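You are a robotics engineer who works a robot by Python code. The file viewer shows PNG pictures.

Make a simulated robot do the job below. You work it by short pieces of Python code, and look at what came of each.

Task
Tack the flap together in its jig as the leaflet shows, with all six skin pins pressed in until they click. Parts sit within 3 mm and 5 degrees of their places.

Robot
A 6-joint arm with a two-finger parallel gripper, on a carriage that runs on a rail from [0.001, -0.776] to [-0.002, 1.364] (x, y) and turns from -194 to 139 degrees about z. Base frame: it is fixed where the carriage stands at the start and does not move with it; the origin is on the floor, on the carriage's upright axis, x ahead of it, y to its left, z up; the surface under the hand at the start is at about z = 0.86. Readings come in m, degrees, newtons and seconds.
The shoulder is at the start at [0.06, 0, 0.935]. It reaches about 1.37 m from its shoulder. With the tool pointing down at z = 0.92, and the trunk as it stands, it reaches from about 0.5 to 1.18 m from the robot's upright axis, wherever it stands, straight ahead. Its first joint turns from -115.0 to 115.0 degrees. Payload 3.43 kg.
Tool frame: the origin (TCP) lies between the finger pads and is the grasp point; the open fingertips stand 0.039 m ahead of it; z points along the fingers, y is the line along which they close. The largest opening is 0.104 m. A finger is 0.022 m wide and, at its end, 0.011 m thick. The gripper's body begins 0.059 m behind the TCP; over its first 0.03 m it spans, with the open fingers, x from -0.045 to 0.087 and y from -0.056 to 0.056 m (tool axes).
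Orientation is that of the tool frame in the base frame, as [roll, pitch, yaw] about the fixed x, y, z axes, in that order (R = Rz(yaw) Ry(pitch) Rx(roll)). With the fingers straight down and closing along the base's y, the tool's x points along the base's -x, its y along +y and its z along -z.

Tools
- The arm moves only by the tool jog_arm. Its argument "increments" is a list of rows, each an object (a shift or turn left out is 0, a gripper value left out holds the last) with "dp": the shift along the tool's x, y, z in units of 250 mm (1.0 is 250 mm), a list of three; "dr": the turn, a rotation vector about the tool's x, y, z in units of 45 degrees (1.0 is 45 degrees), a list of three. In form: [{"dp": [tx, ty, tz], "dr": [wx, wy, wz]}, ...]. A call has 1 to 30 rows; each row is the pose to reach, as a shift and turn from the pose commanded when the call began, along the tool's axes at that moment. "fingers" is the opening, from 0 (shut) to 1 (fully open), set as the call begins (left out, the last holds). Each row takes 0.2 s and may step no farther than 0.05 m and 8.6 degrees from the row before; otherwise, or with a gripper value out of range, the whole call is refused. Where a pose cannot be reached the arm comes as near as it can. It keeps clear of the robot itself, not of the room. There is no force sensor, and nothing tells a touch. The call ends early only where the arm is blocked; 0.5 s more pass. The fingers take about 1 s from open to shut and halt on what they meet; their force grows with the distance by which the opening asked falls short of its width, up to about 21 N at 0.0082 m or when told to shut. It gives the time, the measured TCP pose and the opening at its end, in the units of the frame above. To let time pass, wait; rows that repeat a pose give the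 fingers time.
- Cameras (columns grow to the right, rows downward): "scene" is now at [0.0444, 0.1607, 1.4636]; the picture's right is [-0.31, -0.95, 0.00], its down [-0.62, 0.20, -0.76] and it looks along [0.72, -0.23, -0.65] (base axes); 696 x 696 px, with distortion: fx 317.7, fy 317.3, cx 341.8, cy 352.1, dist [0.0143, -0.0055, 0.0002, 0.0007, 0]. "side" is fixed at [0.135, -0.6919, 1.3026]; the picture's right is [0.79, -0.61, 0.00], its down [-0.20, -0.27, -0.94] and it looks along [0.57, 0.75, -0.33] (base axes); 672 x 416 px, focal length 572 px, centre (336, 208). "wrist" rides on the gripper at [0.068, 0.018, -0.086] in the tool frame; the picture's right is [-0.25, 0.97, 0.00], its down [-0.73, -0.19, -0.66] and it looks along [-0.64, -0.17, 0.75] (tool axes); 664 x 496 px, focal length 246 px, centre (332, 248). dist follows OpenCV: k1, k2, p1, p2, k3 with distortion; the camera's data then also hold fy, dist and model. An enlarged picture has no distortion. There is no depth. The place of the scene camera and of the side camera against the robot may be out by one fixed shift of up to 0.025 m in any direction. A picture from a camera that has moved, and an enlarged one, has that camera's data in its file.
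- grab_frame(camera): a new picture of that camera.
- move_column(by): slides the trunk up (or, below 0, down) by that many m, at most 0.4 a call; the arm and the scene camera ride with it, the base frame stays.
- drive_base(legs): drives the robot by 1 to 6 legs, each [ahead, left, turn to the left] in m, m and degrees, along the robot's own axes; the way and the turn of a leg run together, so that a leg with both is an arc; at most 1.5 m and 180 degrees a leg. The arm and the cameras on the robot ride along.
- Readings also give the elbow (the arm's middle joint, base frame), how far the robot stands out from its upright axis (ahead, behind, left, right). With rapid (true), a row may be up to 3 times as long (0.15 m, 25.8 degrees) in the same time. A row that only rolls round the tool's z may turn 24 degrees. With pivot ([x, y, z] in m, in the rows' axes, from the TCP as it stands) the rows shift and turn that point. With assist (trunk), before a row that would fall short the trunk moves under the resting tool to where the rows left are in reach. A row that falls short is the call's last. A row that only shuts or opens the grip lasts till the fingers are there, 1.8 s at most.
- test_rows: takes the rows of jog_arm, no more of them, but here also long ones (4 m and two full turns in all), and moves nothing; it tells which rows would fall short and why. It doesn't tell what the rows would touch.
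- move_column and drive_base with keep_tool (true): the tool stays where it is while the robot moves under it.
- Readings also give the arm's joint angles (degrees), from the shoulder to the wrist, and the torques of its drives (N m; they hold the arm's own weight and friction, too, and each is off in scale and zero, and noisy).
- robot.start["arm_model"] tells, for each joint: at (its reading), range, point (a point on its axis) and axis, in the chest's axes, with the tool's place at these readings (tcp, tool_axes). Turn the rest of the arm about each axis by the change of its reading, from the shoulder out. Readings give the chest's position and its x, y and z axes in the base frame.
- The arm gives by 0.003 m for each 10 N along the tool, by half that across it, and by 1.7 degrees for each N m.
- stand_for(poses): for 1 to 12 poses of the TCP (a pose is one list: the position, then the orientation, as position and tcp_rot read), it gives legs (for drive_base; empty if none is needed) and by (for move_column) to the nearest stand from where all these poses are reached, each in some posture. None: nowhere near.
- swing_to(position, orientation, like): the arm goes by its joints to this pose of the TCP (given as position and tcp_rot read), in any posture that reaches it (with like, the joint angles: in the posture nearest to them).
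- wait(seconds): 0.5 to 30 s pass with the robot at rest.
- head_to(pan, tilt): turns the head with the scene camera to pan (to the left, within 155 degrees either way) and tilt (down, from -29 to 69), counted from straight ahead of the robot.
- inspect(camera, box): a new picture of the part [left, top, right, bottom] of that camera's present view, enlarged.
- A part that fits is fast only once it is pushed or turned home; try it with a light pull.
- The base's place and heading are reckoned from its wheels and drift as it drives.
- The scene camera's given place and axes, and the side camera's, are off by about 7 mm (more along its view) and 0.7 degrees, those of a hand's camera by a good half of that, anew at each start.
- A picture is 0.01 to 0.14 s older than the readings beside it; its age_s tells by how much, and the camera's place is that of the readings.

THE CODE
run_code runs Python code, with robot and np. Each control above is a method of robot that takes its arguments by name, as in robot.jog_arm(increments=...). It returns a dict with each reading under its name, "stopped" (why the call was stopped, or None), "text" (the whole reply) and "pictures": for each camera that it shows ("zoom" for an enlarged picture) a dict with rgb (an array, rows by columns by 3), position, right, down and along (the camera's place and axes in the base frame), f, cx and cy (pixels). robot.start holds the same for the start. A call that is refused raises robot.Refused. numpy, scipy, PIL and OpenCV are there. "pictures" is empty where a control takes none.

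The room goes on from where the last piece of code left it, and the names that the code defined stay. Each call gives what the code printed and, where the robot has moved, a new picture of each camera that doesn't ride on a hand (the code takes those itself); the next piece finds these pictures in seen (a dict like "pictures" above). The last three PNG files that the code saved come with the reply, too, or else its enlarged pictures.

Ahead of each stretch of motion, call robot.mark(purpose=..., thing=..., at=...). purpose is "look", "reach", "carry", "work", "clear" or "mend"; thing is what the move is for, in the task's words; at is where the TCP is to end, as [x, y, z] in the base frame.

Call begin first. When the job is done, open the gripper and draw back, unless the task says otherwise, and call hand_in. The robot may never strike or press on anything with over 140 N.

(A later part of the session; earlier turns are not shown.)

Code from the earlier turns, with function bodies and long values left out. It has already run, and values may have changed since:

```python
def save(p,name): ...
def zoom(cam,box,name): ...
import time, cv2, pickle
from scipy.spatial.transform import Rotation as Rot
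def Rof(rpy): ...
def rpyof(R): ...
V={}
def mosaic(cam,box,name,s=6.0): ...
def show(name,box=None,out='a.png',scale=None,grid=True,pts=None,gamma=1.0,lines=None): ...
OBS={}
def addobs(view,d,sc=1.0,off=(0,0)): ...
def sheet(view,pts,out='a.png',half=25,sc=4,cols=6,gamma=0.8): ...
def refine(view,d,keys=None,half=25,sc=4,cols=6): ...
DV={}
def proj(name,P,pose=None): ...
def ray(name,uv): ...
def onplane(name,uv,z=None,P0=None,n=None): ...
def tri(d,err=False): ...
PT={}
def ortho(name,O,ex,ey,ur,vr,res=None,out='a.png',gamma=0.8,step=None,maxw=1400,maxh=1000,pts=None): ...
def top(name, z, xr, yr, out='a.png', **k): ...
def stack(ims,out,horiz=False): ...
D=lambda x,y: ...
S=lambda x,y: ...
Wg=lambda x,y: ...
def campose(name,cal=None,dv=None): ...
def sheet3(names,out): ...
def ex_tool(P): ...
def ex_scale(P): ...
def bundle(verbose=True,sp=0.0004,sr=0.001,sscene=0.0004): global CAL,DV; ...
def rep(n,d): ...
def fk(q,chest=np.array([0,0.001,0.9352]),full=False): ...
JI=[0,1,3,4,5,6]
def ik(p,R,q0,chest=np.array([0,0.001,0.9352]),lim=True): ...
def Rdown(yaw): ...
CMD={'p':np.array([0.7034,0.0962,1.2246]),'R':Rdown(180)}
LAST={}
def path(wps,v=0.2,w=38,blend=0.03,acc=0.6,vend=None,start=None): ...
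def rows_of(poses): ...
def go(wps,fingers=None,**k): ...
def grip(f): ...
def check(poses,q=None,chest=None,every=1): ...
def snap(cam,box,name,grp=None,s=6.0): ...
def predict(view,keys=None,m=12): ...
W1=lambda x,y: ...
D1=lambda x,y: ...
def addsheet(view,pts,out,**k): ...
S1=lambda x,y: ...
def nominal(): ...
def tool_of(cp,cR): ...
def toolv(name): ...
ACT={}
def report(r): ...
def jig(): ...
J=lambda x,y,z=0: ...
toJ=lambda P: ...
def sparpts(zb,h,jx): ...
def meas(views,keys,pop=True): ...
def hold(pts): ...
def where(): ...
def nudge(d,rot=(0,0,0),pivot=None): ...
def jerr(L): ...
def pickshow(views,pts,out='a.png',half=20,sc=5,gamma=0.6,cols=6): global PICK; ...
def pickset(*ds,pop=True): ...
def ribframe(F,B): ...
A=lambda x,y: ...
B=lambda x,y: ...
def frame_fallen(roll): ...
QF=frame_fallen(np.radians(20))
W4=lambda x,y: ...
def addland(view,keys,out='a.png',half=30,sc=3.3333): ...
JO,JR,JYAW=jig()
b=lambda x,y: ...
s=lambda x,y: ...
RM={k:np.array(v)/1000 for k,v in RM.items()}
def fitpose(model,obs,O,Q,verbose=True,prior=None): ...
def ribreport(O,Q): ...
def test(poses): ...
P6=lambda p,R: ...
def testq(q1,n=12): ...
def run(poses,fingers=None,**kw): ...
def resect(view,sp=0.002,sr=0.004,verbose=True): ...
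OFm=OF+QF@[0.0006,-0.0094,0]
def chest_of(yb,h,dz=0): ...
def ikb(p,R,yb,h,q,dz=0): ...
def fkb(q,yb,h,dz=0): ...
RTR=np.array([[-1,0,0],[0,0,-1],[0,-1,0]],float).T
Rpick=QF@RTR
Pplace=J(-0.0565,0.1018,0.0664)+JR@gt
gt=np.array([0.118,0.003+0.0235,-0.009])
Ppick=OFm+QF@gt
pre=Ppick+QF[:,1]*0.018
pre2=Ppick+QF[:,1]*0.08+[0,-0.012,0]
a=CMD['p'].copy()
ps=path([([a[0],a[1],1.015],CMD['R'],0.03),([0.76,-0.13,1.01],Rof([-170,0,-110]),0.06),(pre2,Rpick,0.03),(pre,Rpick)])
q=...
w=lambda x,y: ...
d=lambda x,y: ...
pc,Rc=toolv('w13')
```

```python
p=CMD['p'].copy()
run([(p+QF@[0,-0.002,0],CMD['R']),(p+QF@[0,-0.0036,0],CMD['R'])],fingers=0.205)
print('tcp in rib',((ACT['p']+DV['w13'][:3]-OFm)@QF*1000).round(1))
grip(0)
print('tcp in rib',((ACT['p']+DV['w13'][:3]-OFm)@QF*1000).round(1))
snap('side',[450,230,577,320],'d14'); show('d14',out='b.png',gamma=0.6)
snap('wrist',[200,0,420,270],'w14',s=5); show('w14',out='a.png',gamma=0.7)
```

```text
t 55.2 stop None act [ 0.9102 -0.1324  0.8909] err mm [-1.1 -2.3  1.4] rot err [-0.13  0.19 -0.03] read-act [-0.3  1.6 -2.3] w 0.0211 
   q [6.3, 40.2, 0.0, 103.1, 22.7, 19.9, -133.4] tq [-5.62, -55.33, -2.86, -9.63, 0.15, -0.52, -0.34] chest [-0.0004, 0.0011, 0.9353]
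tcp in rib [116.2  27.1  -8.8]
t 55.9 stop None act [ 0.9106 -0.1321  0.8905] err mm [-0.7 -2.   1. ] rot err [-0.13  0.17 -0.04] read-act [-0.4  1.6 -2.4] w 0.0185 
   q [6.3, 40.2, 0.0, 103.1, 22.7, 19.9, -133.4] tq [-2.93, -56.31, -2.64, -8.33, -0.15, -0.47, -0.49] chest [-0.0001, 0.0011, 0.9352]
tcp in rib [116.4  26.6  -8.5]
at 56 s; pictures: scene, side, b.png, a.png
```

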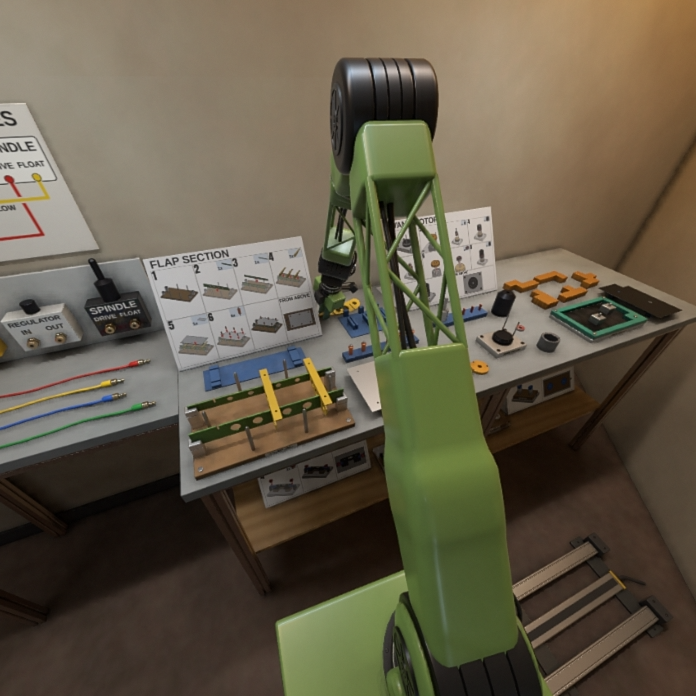

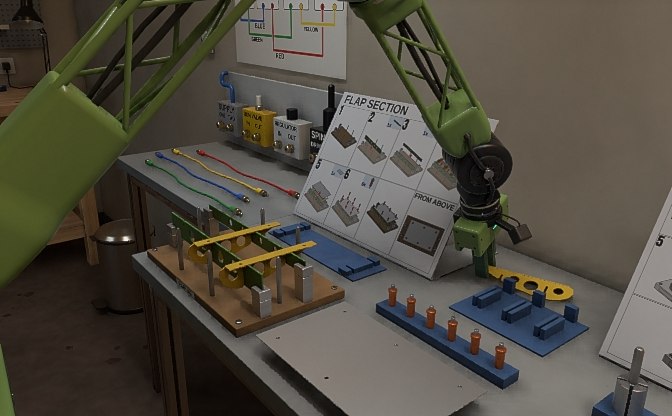

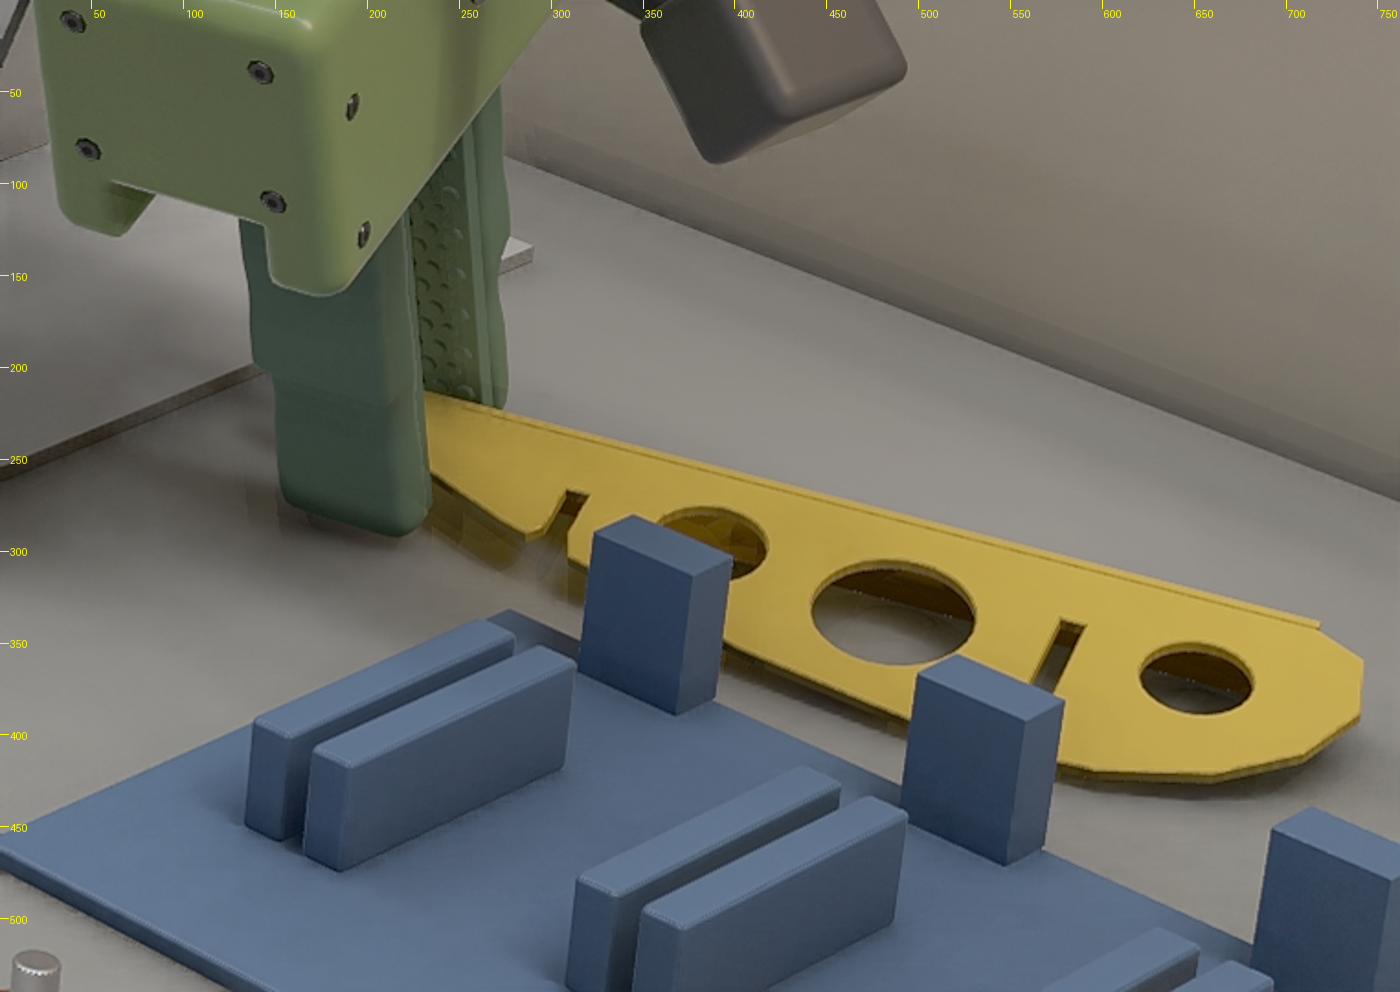

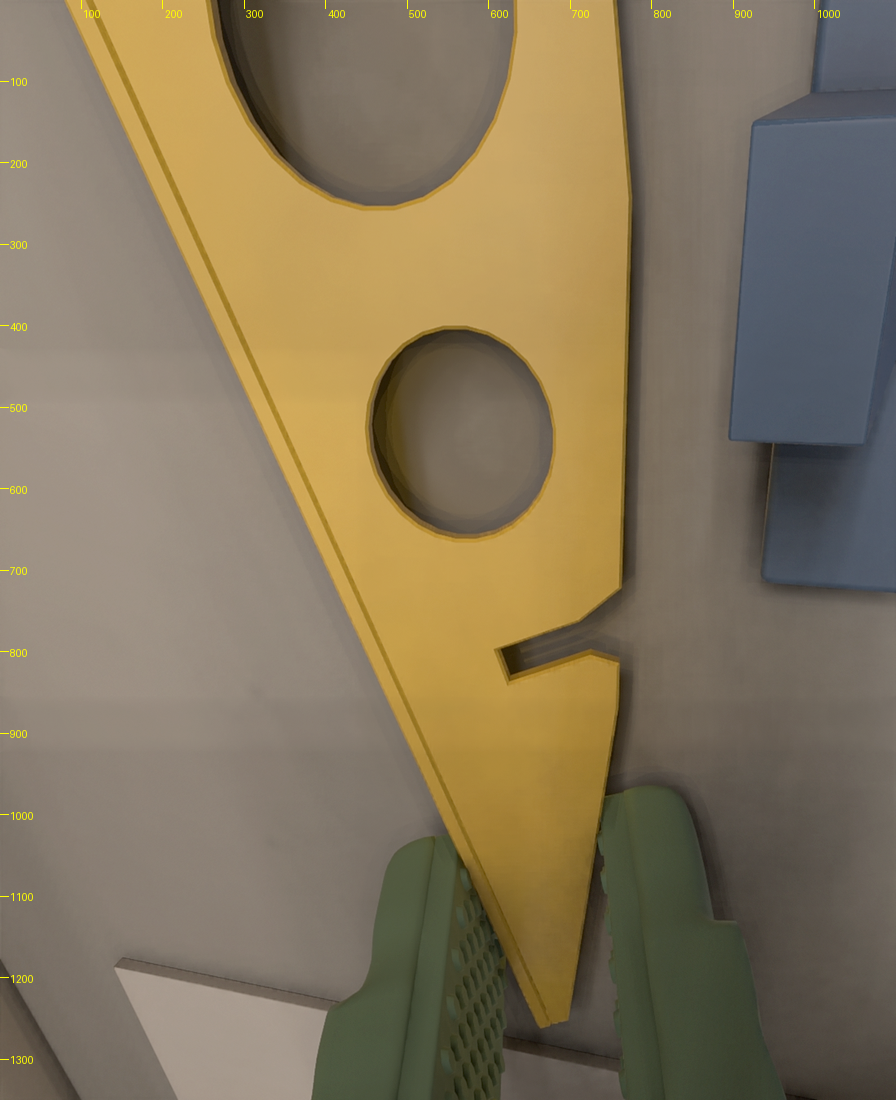

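```python
def ribfit_tool(view,pts,guess):
    # pose of the rib in the tool frame from one wrist view
    pc,Rc=toolv(view); O,Q=fitpose(RM,{k:{view:np.array(v)} for k,v in pts.items()},pc+Rc@guess[0],Rc@guess[1])
    o,q=(O-pc)@Rc,Rc.T@Q
    print('tcp in rib',(-o@q*1000).round(1),'rot about t,s,u',np.degrees(Rot.from_matrix(RTR@q).as_rotvec()).round(2)); return o,q
RM.update({k:np.array(v)/1000 for k,v in dict(mouthN=(82.2,9.2,-28.0),belly=(49.5,9.2,-38.6),tailB=(136.6,9.3,-4.3)).items()})
w=lambda x,y:(x/0.8148,y/0.8148); d=lambda x,y:(x/1.837,y/1.837)
obs={'oT':{'w14':w(541,1028)},'sB':{'w14':w(501,667),'d14':d(578,492)},'tooth':{'w14':w(619,663),'d14':d(526,535)},'h3':{'w14':w(461,433)},'oN':{'d14':d(1319,622)},'h1':{'d14':d(1196,678)},'h2':{'d14':d(893,611)},'sF':{'d14':d(1074,622)}}
DV['w14']=DV['w13'].copy()
O,Q=fitpose(RM,obs,OFm,QF); pc,Rc=toolv('w14'); o,q=(O-pc)@Rc,Rc.T@Q
print('tcp in rib',(-o@q*1000).round(1),'rot about t,s,u',np.degrees(Rot.from_matrix(RTR@q).as_rotvec()).round(2)); GR=(o,q)
robot.mark(purpose='carry',thing='third rib',at=Pplace.tolist())
go([(CMD['p']+[0,-0.003,0.022],CMD['R'])],v=0.04,acc=0.4)
snap('wrist',[200,0,420,270],'w15',s=5); snap('side',[450,230,590,320],'d15')
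stack([show('w14',out=None,gamma=0.7,scale=0.6),show('w15',out=None,gamma=0.7,scale=0.6)],'a.png',1); show('d15',out='b.png',gamma=0.6)
```

```text
fit rms mm 0.28 max 0.66
tcp in rib [117.1  26.3  -8.3] rot about t,s,u [0.04 4.76 1.97]
t 57.4 stop None act [ 0.9104 -0.1332  0.9106] err mm [-0.9 -0.1 -0.8] rot err [-0.12  0.32 -0.09] read-act [ 0.8  0.3 -0. ] w 0.018 
   q [6.5, 39.0, 0.0, 102.3, 20.8, 21.9, -131.5] tq [-2.68, -57.52, -1.68, -9.72, -0.04, -0.27, -0.31] chest [-0.0001, 0.0011, 0.9352]
at 57 s; pictures: scene, side, a.png, b.png
```

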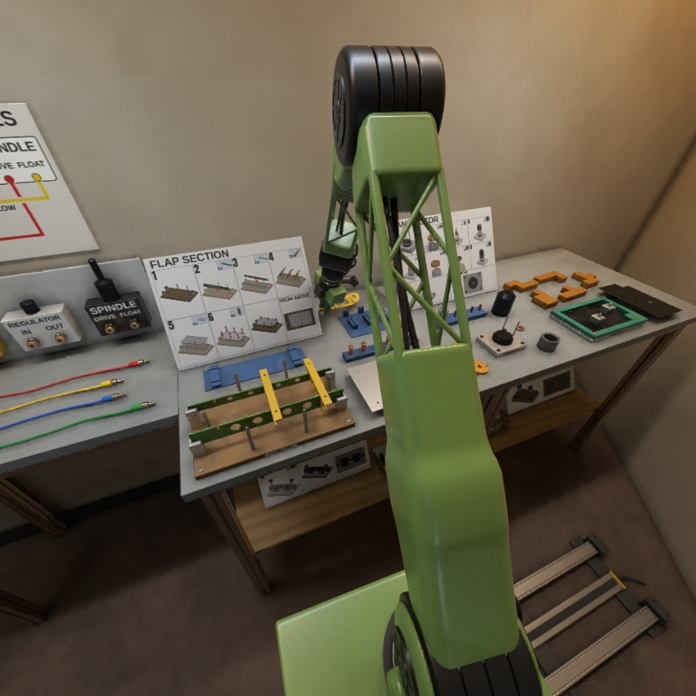

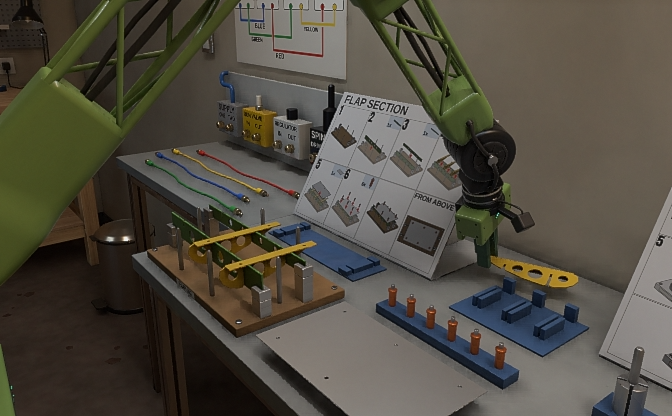

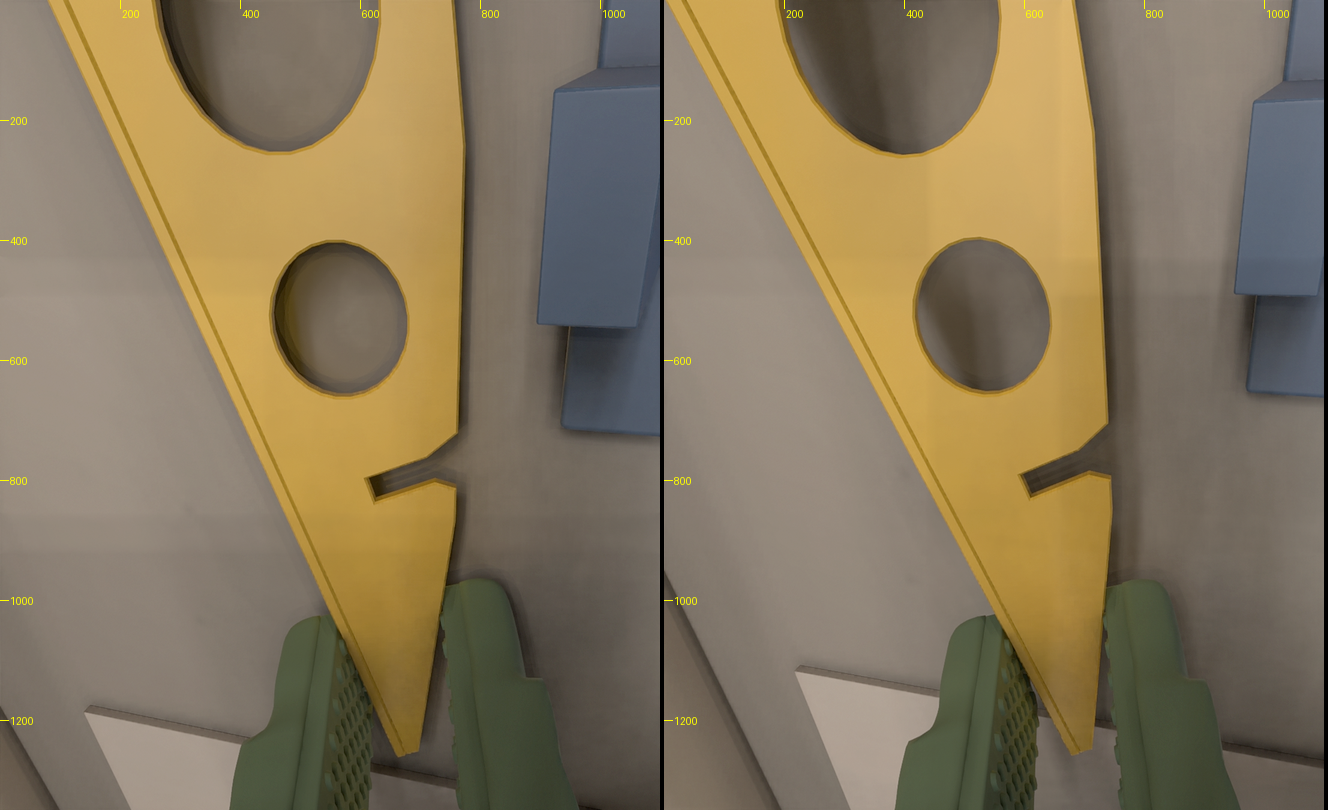

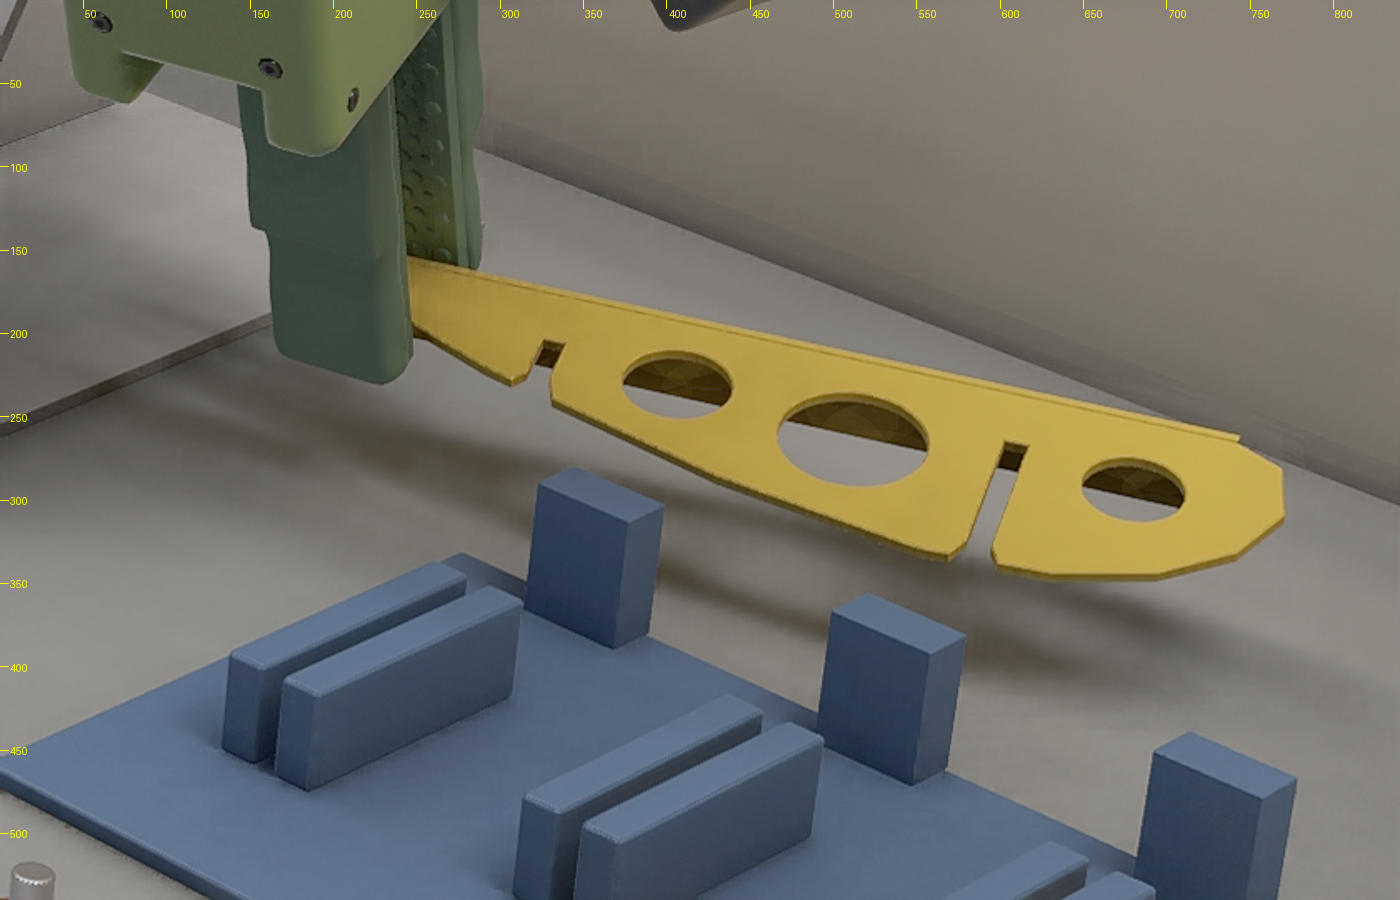

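```python
def track(src,dst,pts,half=22,search=70):
    a=cv2.cvtColor(V[src]['rgb'],cv2.COLOR_RGB2LAB).astype(np.float32); b=cv2.cvtColor(V[dst]['rgb'],cv2.COLOR_RGB2LAB).astype(np.float32); out={}
    for k,(u,v) in pts.items():
        T=cv2.getRectSubPix(a,(2*half+1,2*half+1),(float(u-0.5),float(v-0.5)))
        u2=u+V[dst]['cx']-V[src]['cx']; v2=v+V[dst]['cy']-V[src]['cy']
        S_=cv2.getRectSubPix(b,(2*(half+search)+1,)*2,(float(u2-0.5),float(v2-0.5)))
        r=cv2.matchTemplate(S_,T,cv2.TM_CCOEFF_NORMED); _,mx,_,(x,y)=cv2.minMaxLoc(r)
        dx=dy=0
        if 0<x<r.shape[1]-1 and 0<y<r.shape[0]-1:
            dx=0.5*(r[y,x-1]-r[y,x+1])/(r[y,x-1]-2*r[y,x]+r[y,x+1]); dy=0.5*(r[y-1,x]-r[y+1,x])/(r[y-1,x]-2*r[y,x]+r[y+1,x])
        out[k]=np.array([u2+x+dx-search,v2+y+dy-search]); out[k+'_q']=round(mx,2)
    q={k:out.pop(k+'_q') for k in pts}; print('track',{k:((out[k]-pts[k]).round(1).tolist(),q[k]) for k in pts}); return out
P14={k:np.array(v) for k,v in dict(oT=w(541,1028),sB=w(501,667),tooth=w(619,663),mouthN=w(621,588)).items()}
P15=track('w14','w15',P14)
d=lambda x,y:(x/1.6667,y/1.6667)
D15={k:np.array(v) for k,v in dict(sB=d(555,341),tooth=d(511,382),oN=d(1239,435),h1=d(1133,489),h2=d(853,439),h3=d(677,383),sF=d(1017,442)).items()}
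def fitheld(wv,P,dv,Dd,guess):
    obs={}
    for k,v in P.items(): obs.setdefault(k,{})[wv]=v
    for k,v in Dd.items(): obs.setdefault(k,{})[dv]=v
    pc,Rc=toolv(wv); O,Q=fitpose(RM,obs,pc+Rc@guess[0],Rc@guess[1]); o,q=(O-pc)@Rc,Rc.T@Q
    f=lambda y:((np.array([0.011,y,0.02])-o)@q*1000).round(1)
    print('tcp in rib',(-o@q*1000).round(1),'rot t,s,u',np.degrees(Rot.from_matrix(RTR@q).as_rotvec()).round(2),'pad edges in rib',f(-V[wv]['w']/2),f(V[wv]['w']/2)); return o,q
DV['w15']=DV['w13'].copy(); GR=fitheld('w15',P15,'d15',D15,GR)
r=robot.wait(seconds=1.5); report(r)
snap('wrist',[200,0,420,270],'w16',s=5); snap('side',[450,230,590,320],'d16')
P16=track('w15','w16',P15); D16=track('d15','d16',D15,half=30)
DV[V['w16']['grp']]=DV['w13'].copy(); GR=fitheld('w16',P16,'d16',D16,GR)
```

```text
track {'oT': ([16.5, -3.2], 0.8), 'sB': ([-15.4, -5.9], 0.99), 'tooth': ([-14.5, -14.0], 0.96), 'mouthN': ([-22.7, -13.8], 0.98)}
fit rms mm 0.33 max 0.67
tcp in rib [118.7  25.1  -7.4] rot t,s,u [0.61 8.66 3.21] pad edges in rib [105.4   5.9  -0. ] [108.1   5.6 -17.8]
t 58.9 stop None act [ 0.9106 -0.1333  0.9104] err mm [-0.7 -0.2 -1. ] rot err [-0.14  0.3  -0.08] read-act [0.7 0.3 0.1] w 0.018 
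   q [6.5, 39.0, 0.0, 102.3, 20.8, 21.9, -131.6] tq [-3.49, -58.3, -4.14, -9.64, -0.1, -0.45, -0.5] chest [0.0, 0.0011, 0.9352]
track {'oT': ([0.0, -0.0], 0.99), 'sB': ([-0.0, -0.0], 1.0), 'tooth': ([-0.0, -0.0], 1.0), 'mouthN': ([-0.1, -0.2], 1.0)}
track {'sB': ([2.0, -0.2], 0.99), 'tooth': ([2.0, -0.2], 0.99), 'oN': ([2.3, -0.2], 1.0), 'h1': ([2.3, -0.2], 1.0), 'h2': ([2.6, -0.1], 1.0), 'h3': ([2.2, -0.2], 1.0), 'sF': ([2.1, -0.2], 1.0)}
fit rms mm 0.38 max 0.83
tcp in rib [119.   24.6  -7.4] rot t,s,u [0.97 8.74 3.26] pad edges in rib [105.6   5.5   0.1] [108.4   5.1 -17.7]
at 59 s; pictures: scene, side, 492_zoom.png, 493_zoom.png, 494_zoom.png
```

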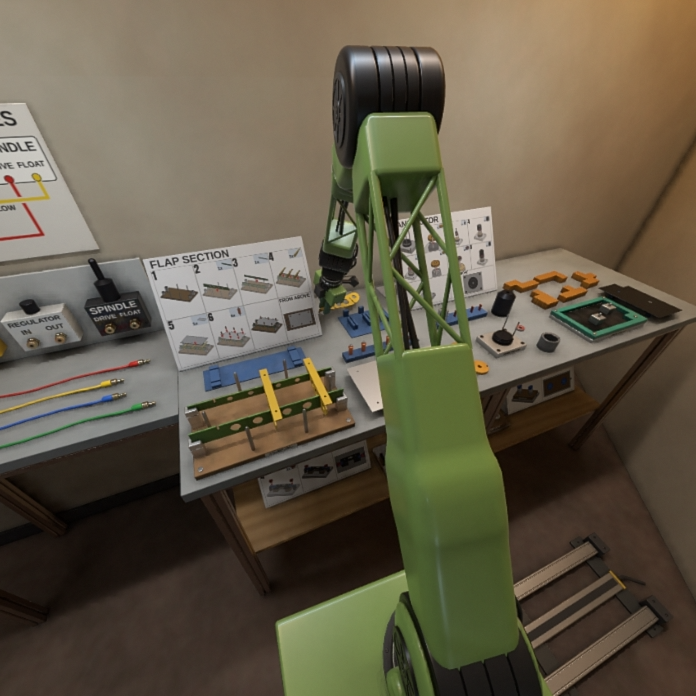

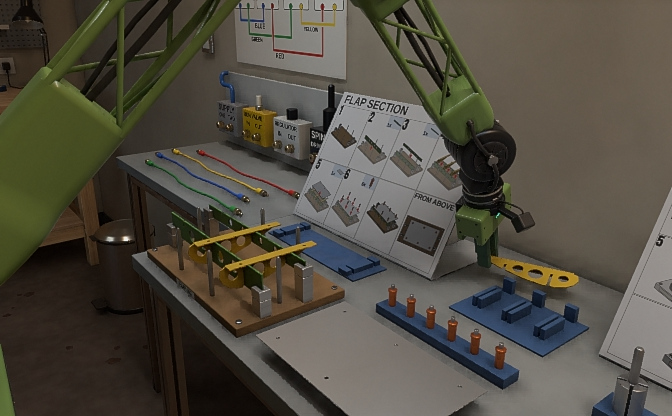

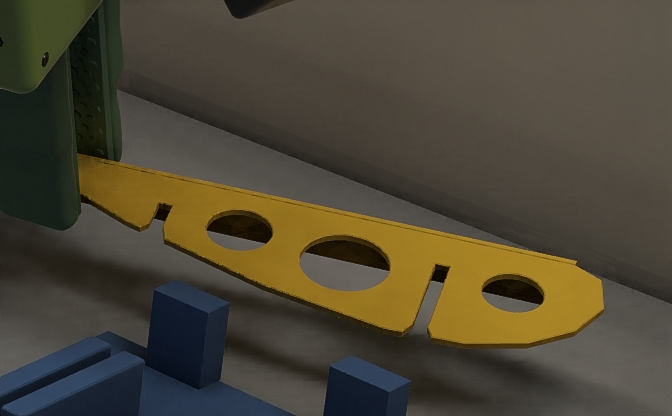

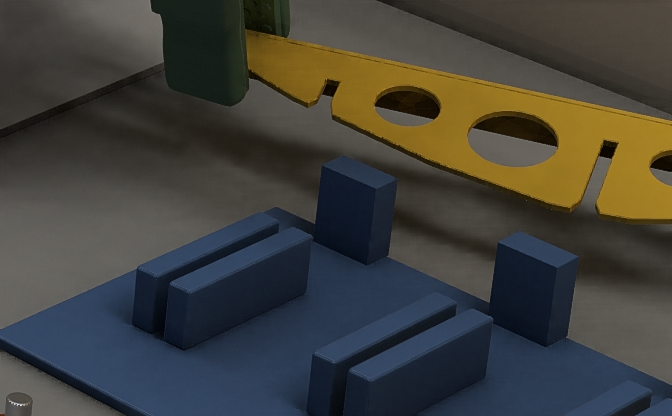

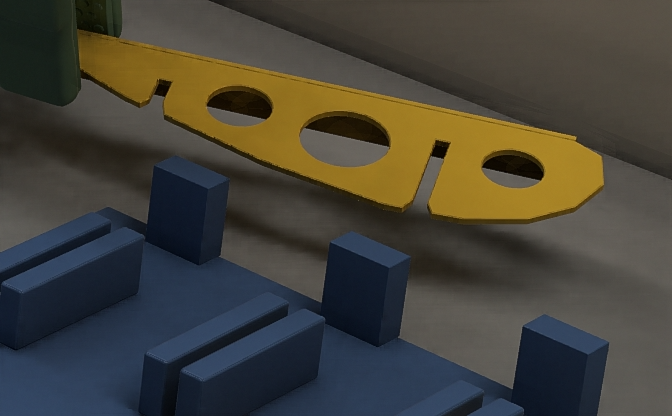

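```python
def toolfor(O,Q,g): R=Q@g[1].T; return O-R@g[0],R
OL=J(-0.0565,0.1018,0.0664)
Pplace,Rplace=toolfor(OL,JR,GR); print(Pplace,rpyof(Rplace))
def boxpts(xr,yr,zr,n=3): return np.array([[x,y,z] for x in np.linspace(*xr,n) for y in np.linspace(*yr,n) for z in np.linspace(*zr,n)])
def cyl(r,z0,z1): return np.array([[r*np.cos(a),r*np.sin(a),z] for a in np.linspace(0,6.28,12) for z in np.linspace(z0,z1,3)])
BODY=np.vstack([boxpts((-.025,.025),(-.057,.057),(-.12,-.059)),boxpts((-.045,-.025),(-.02,.02),(-.115,-.07)),boxpts((.055,.097),(-.002,.04),(-.115,-.075)),cyl(.045,-.19,-.12)])
def fingers(wd):
    tip=0.0192+0.19*wd
    return np.vstack([boxpts((-.011,.011),(s*wd/2,s*(wd/2+t)),(tip-b,tip-a_)) for s in (1,-1) for t,a_,b in ((.011,0,.03),(.017,.03,.085))])
def armpts(q,yb,h,dz=0):
    p,R,pts,axs=fkb(q,yb,h,dz); wc=pts[5]; a6=axs[5]; e1=np.cross(a6,R[:,2]); e1/=np.linalg.norm(e1); e2=np.cross(a6,e1)
    hs=[wc+a6*l+0.06*(e1*np.cos(a)+e2*np.sin(a)) for l in (-.058,0,.058) for a in np.linspace(0,6.28,12)]
    f=axs[4]; g2=np.cross(f,a6)
    fa=[wc-f*l+0.075*(a6*np.cos(a)+g2*np.sin(a)) for l in (.08,.16,.3) for a in np.linspace(0,6.28,8)]
    return np.array(hs+fa)
OBST={'bench':((.444,1.06),(-1.3,.335),(.5,.8603)),'bench2':((.657,1.06),(.335,1.4),(.5,.8603)),'hoses':((.70,.92),(.38,1.0),(.86,.88)),'wall':((1.05,2),(-2,2),(0,3)),
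 'jigbase':((.464,.664),(-.046,.303),(.86,.877)),'rack':((.776,.896),(-.35,-.17),(.86,.889)),'pins':((.676,.706),(-.355,-.107),(.86,.912)),'skin':((.472,.63),(-.362,-.091),(.86,.887))}
def jb(x,y,z): a,b=J(x[0],(y[0]+y[1])/2,z[0]),J(x[1],(y[0]+y[1])/2,z[1]); return ((a[0],b[0]),(JO[1]+y[0],JO[1]+y[1]),(a[2],b[2]))
for k in ('pFL','pFR','pBL','pBR','pL','pR'): P=PT[k]; OBST[k]=((P[0]-.004,P[0]+.004),(P[1]-.004,P[1]+.004),(.87,P[2]))
for s_ in (1,-1):
    OBST['forkF%d'%s_]=jb((-.0574,-.0374),sorted((s_*.148,s_*.172)),(0,.0403)); OBST['forkB%d'%s_]=jb((.019,.039),sorted((s_*.148,s_*.172)),(0,.0563))
OBST['sparF']=jb((-.049,-.046),(-.165,.165),(.024,.0645)); OBST['sparB']=jb((.0276,.0306),(-.165,.165),(.04,.0645))
OBST['ribM']=jb((-.09,.08),(-.016,.0015),(.022,.0666)); OBST['ribR']=jb((-.09,.08),(-.126,-.1085),(.022,.0666))
def clear(P,skip=()):
    best=(9,'')
    for k,b in OBST.items():
        if k in skip: continue
        lo=np.array([x[0] for x in b]); hi=np.array([x[1] for x in b]); d=np.maximum(lo-P,P-hi); dd=np.where((d<0).all(1),d.max(1),np.linalg.norm(np.maximum(d,0),axis=1)).min()
        if dd<best[0]: best=(dd,k)
    for k,(x0,y0,y1) in {'leaflet':(.827,-.078,.33),'leaflet2':(.84,-.8,-.386)}.items():
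        d=np.maximum.reduce([(x0+0.59*(P[:,2]-.86)-P[:,0])*.86,y0-P[:,1],P[:,1]-y1,P[:,2]-1.125]).min()
        if d<best[0]: best=(d,k)
    return '%5.0f %-8s'%(best[0]*1000,best[1])
RIBP=np.array([[t,s_,u] for t,u in ((-33,-16),(-23,0),(-18,-38),(18,-44),(50,-38),(50,0),(90,-26),(136,0)) for s_ in (-7.7,9.4)])/1000
def audit(ps,yb,h,q=None,held=None,wd=0.02,dz=0,every=1,skip=()):
    q=np.array(LAST['joint angles']) if q is None else q; mx=0
    for i,(p,R) in enumerate(ps):
        q2,e=ikb(p,R,yb,h,q,dz); st=np.abs(q2-q).max(); q=q2
        if i%every==0 or i==len(ps)-1 or e>0.3:
            print(i,p.round(3),q[JI].round(0),'st%3.0f'%st,'BAD' if e>0.3 or abs(q[0])>21 else '','| body',clear(p+BODY@R.T,skip),'fing',clear(p+fingers(wd)@R.T,skip),'arm',clear(armpts(q,yb,h,dz),skip),*(['held',clear(p+held@R.T,skip)] if held is not None else []))
    return q
HP=GR[0]+RIBP@GR[1].T
DY=0.45
pre=Pplace+[0,-DY,0.115]
a=CMD['p'].copy()
ps=path([(a+[-0.025,-0.025,0.075],CMD['R'],0.04),(pre,Rplace)],v=0.15,w=28,acc=0.8)
print(len(ps)); qe=audit(ps,0.001,-4,held=HP)
print(test(ps[:30]))
audit([(Pplace+[0,-y,0.115],Rplace) for y in (0.3,0.2,0.1)][:1],0.151,-4,q=qe,held=HP)
audit([(Pplace+[0,0,z],Rplace) for z in (0.115,0.05,0.0)],0.001+DY,-4,q=qe,held=HP,skip=('sparF','sparB'))
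```

```text
[0.626  0.2554 0.9383] [-89.2766   8.7596 177.1026]
29
0 [ 0.91  -0.134  0.915] [   7.   39.  102.   22.   22. -133.] st  1  | body    14 leaflet  fing    23 rack     arm    46 leaflet  held    12 bench   
1 [ 0.907 -0.138  0.925] [   7.   38.  102.   21.   23. -132.] st  1  | body    17 leaflet  fing    20 rack     arm    54 leaflet  held    16 rack    
2 [ 0.901 -0.143  0.941] [   7.   37.  102.   21.   24. -132.] st  1  | body    27 leaflet  fing    27 rack     arm    68 leaflet  held    18 rack    
3 [ 0.892 -0.151  0.964] [   8.   35.  103.   19.   25. -131.] st  2  | body    41 leaflet  fing    46 rack     arm    88 leaflet  held    35 rack    
4 [ 0.877 -0.157  0.982] [   8.   32.  106.   16.   20. -125.] st  6  | body    47 leaflet  fing    65 leaflet  arm   119 leaflet  held    55 rack    
5 [ 0.864 -0.161  0.991] [   8.   31.  109.   10.   15. -116.] st  9  | body    52 leaflet  fing    68 leaflet  arm   142 leaflet  held    64 leaflet 
6 [ 0.852 -0.163  0.995] [  7.  30. 112.  -5.  10. -98.] st 18  | body    66 leaflet  fing    69 leaflet  arm   163 leaflet  held    68 leaflet 
7 [ 0.841 -0.165  0.998] [  6.  29. 115. -44.   7. -56.] st 42  | body    79 leaflet  fing    74 leaflet  arm   177 leaflet  held    67 leaflet2
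8 [ 0.829 -0.166  1.001] [  6.  28. 117. -90.   8.  -6.] st 49  | body    91 leaflet  fing    76 leaflet  arm   179 leaflet  held    74 leaflet 
9 [ 0.818 -0.168  1.004] [   5.   27.  120. -109.   13.   17.] st 23  | body   103 leaflet  fing    78 leaflet  arm   174 ribR     held    77 leaflet 
10 [ 0.807 -0.169  1.007] [   4.   27.  122. -116.   19.   28.] st 11  | body   101 pins     fing    84 leaflet  arm   162 sparB    held    80 leaflet 
11 [ 0.795 -0.171  1.01 ] [   3.   26.  124. -119.   25.   34.] st  7  | body    96 pins     fing    88 rack     arm   149 sparB    held    83 leaflet 
12 [ 0.784 -0.172  1.013] [   2.   26.  126. -119.   31.   39.] st  6  | body    93 pins     fing    91 rack     arm   138 sparB    held    92 leaflet 
13 [ 0.773 -0.174  1.016] [   1.   26.  127. -119.   36.   43.] st  6  | body    90 pins     fing    94 rack     arm   127 sparB    held    91 pins    
14 [ 0.761 -0.176  1.018] [  -0.   26.  129. -118.   42.   47.] st  6  | body    87 pins     fing    94 pins     arm   116 pR       held    90 pins    
15 [ 0.75  -0.177  1.021] [  -1.   27.  130. -116.   47.   50.] st  5  | body    85 pins     fing    91 pins     arm   105 pR       held    91 pins    
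16 [ 0.739 -0.179  1.024] [  -2.   27.  131. -114.   53.   54.] st  5  | body    83 pins     fing    90 pins     arm    95 pR       held    94 pins    
17 [ 0.728 -0.18   1.027] [  -3.   28.  132. -112.   58.   57.] st  5  | body    82 pins     fing    91 pins     arm    86 pR       held    95 pins    
18 [ 0.716 -0.182  1.03 ] [  -4.   28.  132. -110.   62.   60.] st  5  | body    81 pins     fing    92 pins     arm    78 pR       held    98 pins    
19 [ 0.705 -0.184  1.033] [  -5.   29.  133. -107.   67.   63.] st  5  | body    80 pins     fing    94 pins     arm    71 pR       held   102 pins    
20 [ 0.694 -0.185  1.036] [  -5.   30.  133. -104.   71.   66.] st  4  | body    80 pins     fing    97 pins     arm    65 pR       held   105 pins    
21 [ 0.682 -0.187  1.039] [  -6.   30.  133. -101.   75.   69.] st  4  | body    77 sparB    fing   101 pins     arm    59 pR       held   109 pins    
22 [ 0.671 -0.188  1.042] [ -6.  31. 133. -98.  79.  72.] st  4  | body    72 sparB    fing   104 pins     arm    54 ribR     held   115 pins    
23 [ 0.66  -0.19   1.045] [ -6.  32. 133. -95.  83.  75.] st  4  | body    69 sparB    fing   107 pins     arm    48 ribR     held   121 pins    
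24 [ 0.649 -0.191  1.047] [ -7.  32. 133. -92.  86.  78.] st  3  | body    66 sparB    fing   111 pins     arm    43 ribR     held   129 pins    
25 [ 0.639 -0.193  1.05 ] [ -6.  33. 133. -89.  89.  81.] st  3  | body    65 sparB    fing   115 pins     arm    39 ribR     held   131 skin    
26 [ 0.632 -0.194  1.052] [ -6.  33. 132. -87.  91.  83.] st  2  | body    64 ribR     fing   118 pins     arm    37 ribR     held   130 skin    
27 [ 0.627 -0.194  1.053] [ -6.  33. 132. -85.  92.  84.] st  1  | body    63 ribR     fing   119 pins     arm    35 ribR     held   130 skin    
28 [ 0.626 -0.195  1.053] [ -6.  34. 132. -85.  92.  85.] st  0  | body    62 ribR     fing   120 pins     arm    35 ribR     held   130 skin    
every row is in reach
0 [ 0.626 -0.045  1.053] [ -6.  34. 132. -85.  92.  85.] st  0  | body    41 pBR      fing    78 ribR     arm    37 sparB    held    77 sparF   
0 [0.626 0.255 1.053] [ -6.  34. 132. -85.  92.  85.] st  0  | body    59 forkB1   fing    91 forkB1   arm   124 hoses    held    70 pL      
1 [0.626 0.255 0.988] [ -6.  40. 133. -85.  91.  92.] st  7  | body    17 forkB1   fing    30 forkB1   arm    55 hoses    held    17 pL      
2 [0.626 0.255 0.938] [ -6.  45. 134. -85.  91.  97.] st  5  | body    11 jigbase  fing    16 forkB1   arm     2 hoses    held    16 pL
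at 59 s; pictures: scene, side
```

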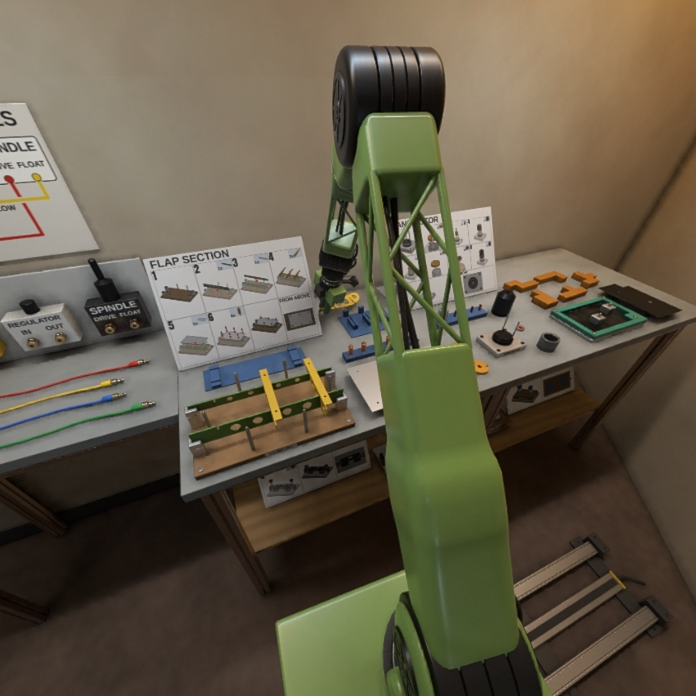

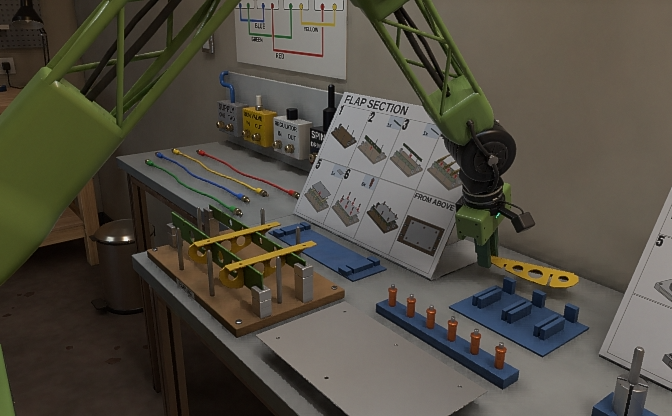

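```python
def jpath(qs,yb,h,N,dz=0,acc=0.25,warp=None):
    """Bezier through joint-space control points, eased; returns poses"""
    from math import comb
    qs=np.array(qs,float); n=len(qs)-1
    ss=np.linspace(0,1,300); Qs=np.array([sum(comb(n,i)*s**i*(1-s)**(n-i)*qs[i] for i in range(n+1)) for s in ss])
    Ps=[fkb(q,yb,h,dz)[:2] for q in Qs]
    ds=[max(np.linalg.norm(b[0]-a[0])/0.2,np.degrees(Rot.from_matrix(a[1].T@b[1]).magnitude())/38,np.abs(qb-qa).max()/70) for a,b,qa,qb in zip(Ps,Ps[1:],Qs,Qs[1:])]
    S=np.r_[0,np.cumsum(ds)]; out=[]; print('min time',S[-1].round(2))
    for k in range(1,N+1):
        t=k/N; vm=1/(1-acc); s=0.5*vm*t*t/acc if t<acc else (1-0.5*vm*(1-t)**2/acc if t>1-acc else vm*(t-acc/2))
        q=np.array([np.interp(s*S[-1],S,Qs[:,j]) for j in range(7)]); out.append(fkb(q,yb,h,dz)[:2])
    st=[(np.linalg.norm(b[0]-a[0]),np.degrees(Rot.from_matrix(a[1].T@b[1]).magnitude())) for a,b in zip([(CMD['p'],CMD['R'])]+out,out)]; print('max step',np.max(st,0))
    return out
qa,_=ikb(CMD['p'],CMD['R'],0.001,-4,LAST['joint angles'])
ql,_=ikb(a+[-0.04,-0.045,0.14],CMD['R'],0.001,-4,qa)
pre=Pplace+[0,-DY,0.125]
qe,_=ikb(pre,Rplace,0.001,-4,qe)
qm=(ql+qe)/2; qm[0]+=2; qm[1]-=5; qm[3]-=3
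ps=jpath([qa,ql,qm,qe],0.001,-4,30,acc=0.15)
audit(ps,0.001,-4,held=HP,every=2); print(test(ps))
```

```text
min time 5.01
max step [0.0299 7.4677]
0 [ 0.911 -0.134  0.916] [   7.   39.  102.   22.   22. -133.] st  1  | body    14 leaflet  fing    23 rack     arm    47 leaflet  held    12 bench   
2 [ 0.897 -0.142  0.947] [   7.   36.  102.   19.   26. -129.] st  3  | body    31 leaflet  fing    32 rack     arm    71 leaflet  held    18 rack    
4 [ 0.847 -0.146  0.977] [   8.   33.  104.    9.   34. -111.] st 10  | body    45 leaflet  fing    55 leaflet  arm   112 leaflet  held    41 rack    
6 [ 0.796 -0.148  0.983] [  7.  31. 106.  -1.  41. -91.] st 10  | body    69 leaflet  fing    62 leaflet  arm   137 leaflet  held    55 rack    
8 [ 0.751 -0.154  0.984] [  6.  30. 108. -10.  48. -72.] st  9  | body    95 leaflet  fing    56 pins     arm   150 leaflet  held    48 pins    
10 [ 0.712 -0.163  0.986] [  5.  30. 111. -19.  53. -54.] st  9  | body   121 leaflet  fing    50 pins     arm   161 leaflet  held    40 pins    
12 [ 0.679 -0.174  0.991] [  4.  29. 113. -28.  59. -36.] st  9  | body   118 pins     fing    53 pins     arm   165 leaflet  held    42 pins    
14 [ 0.652 -0.185  0.998] [  3.  29. 116. -36.  64. -19.] st  9  | body   110 pins     fing    65 pins     arm   166 leaflet  held    54 pins    
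16 [ 0.633 -0.196  1.007] [  1.  29. 118. -44.  68.  -2.] st  8  | body   103 pins     fing    86 pins     arm   146 ribR     held    75 pins    
18 [ 0.62  -0.204  1.019] [ -0.  30. 121. -52.  73.  15.] st  8  | body    98 pins     fing   100 skin     arm   123 ribR     held    95 pins    
20 [ 0.613 -0.209  1.03 ] [ -1.  30. 123. -60.  78.  31.] st  8  | body    95 pins     fing   112 pins     arm   100 ribR     held   114 pins    
22 [ 0.612 -0.211  1.042] [ -3.  31. 126. -68.  82.  47.] st  8  | body    94 pins     fing   119 pins     arm    78 ribR     held   130 pins    
24 [ 0.616 -0.207  1.052] [ -4.  31. 128. -75.  86.  63.] st  8  | body    86 sparB    fing   124 pins     arm    63 ribR     held   145 pins    
26 [ 0.622 -0.2    1.06 ] [ -6.  32. 131. -82.  90.  76.] st  6  | body    77 sparB    fing   128 pins     arm    50 ribR     held   144 skin    
28 [ 0.625 -0.195  1.063] [ -6.  33. 132. -85.  92.  83.] st  2  | body    73 ribR     fing   129 pins     arm    45 ribR     held   140 skin    
29 [ 0.626 -0.195  1.063] [ -6.  33. 132. -85.  92.  83.] st  1  | body    72 ribR     fing   129 pins     arm    44 ribR     held   140 skin    
every row is in reach
at 59 s; pictures: scene, side
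```

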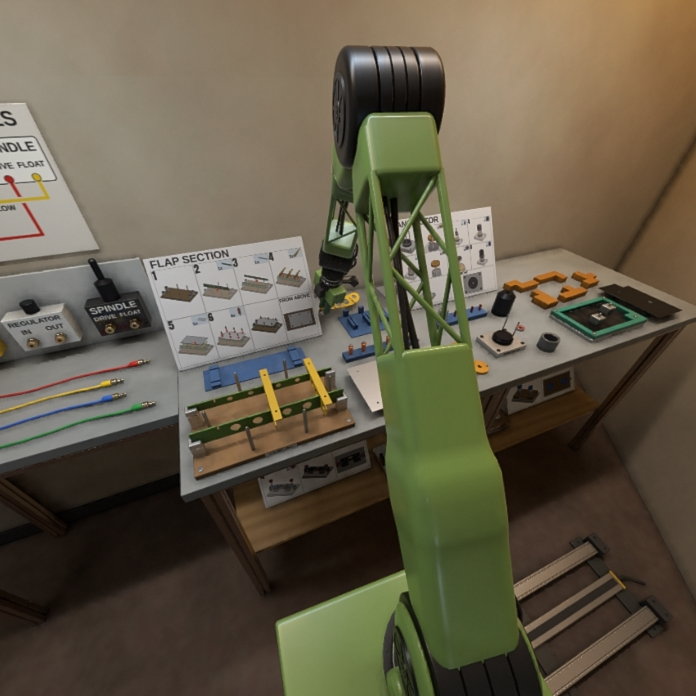

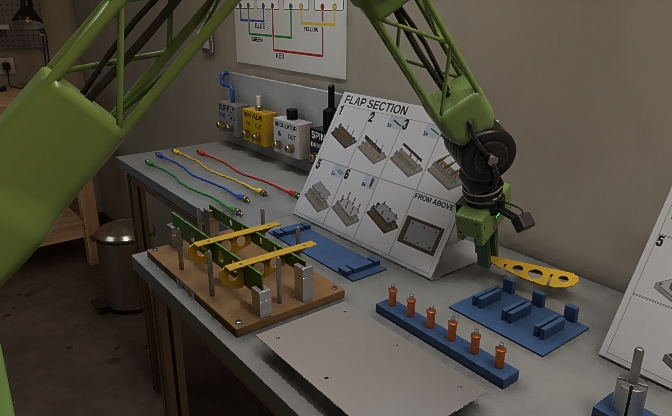

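```python
ql,_=ikb(a+[-0.04,-0.045,0.18],CMD['R'],0.001,-4,qa)
qm=(ql+qe)/2; qm[0]+=2; qm[1]-=5; qm[3]-=4
ps=jpath([qa,ql,qm,qe],0.001,-4,30,acc=0.15)
audit(ps,0.001,-4,held=HP,every=5)
run(ps)
snap('wrist',[200,0,420,270],'w17',s=5)
P17=track('w16','w17',P16)
stack([show('w16',out=None,gamma=0.7,scale=0.6),show('w17',out=None,gamma=0.7,scale=0.6)],'a.png',1)
```

```text
min time 5.04
max step [0.0339 7.5076]
0 [ 0.911 -0.134  0.916] [   7.   39.  102.   22.   22. -133.] st  1  | body    14 leaflet  fing    23 rack     arm    46 leaflet  held    12 bench   
5 [ 0.833 -0.149  1.002] [   7.   31.  103.    5.   39. -103.] st 10  | body    58 leaflet  fing    60 leaflet  arm   130 leaflet  held    51 leaflet 
10 [ 0.725 -0.166  1.009] [  5.  29. 108. -18.  54. -56.] st  9  | body   123 leaflet  fing    73 pins     arm   166 leaflet  held    66 pins    
15 [ 0.653 -0.193  1.019] [  2.  29. 115. -40.  67. -13.] st  9  | body   122 pins     fing    86 pins     arm   170 leaflet  held    75 pins    
20 [ 0.62  -0.211  1.04 ] [ -1.  30. 122. -60.  78.  30.] st  8  | body   102 pins     fing   115 pins     arm   114 ribR     held   119 pins    
25 [ 0.621 -0.204  1.059] [ -5.  32. 129. -79.  89.  70.] st  8  | body    84 sparB    fing   128 pins     arm    58 ribR     held   150 skin    
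29 [ 0.626 -0.195  1.063] [ -6.  33. 132. -85.  92.  83.] st  1  | body    72 ribR     fing   129 pins     arm    44 ribR     held   140 skin    
t 65.3 stop None act [ 0.6246 -0.1948  1.0615] err mm [-1.3 -0.2 -1.7] rot err [-0.07  0.18 -0.24] read-act [0.8 0.3 1.6] w 0.0175 
   q [-6.4, 32.6, 0.0, 131.9, -84.8, 92.3, 83.1] tq [-1.44, -47.06, -2.98, -2.8, -0.64, 1.42, -0.41] chest [0.0, 0.0011, 0.9352]
track {'oT': ([-52.2, -11.6], 0.36), 'sB': ([-20.8, -2.5], 0.74), 'tooth': ([-37.1, 69.3], 0.63), 'mouthN': ([39.2, -56.0], 0.67)}
at 65 s; pictures: scene, side, a.png
```

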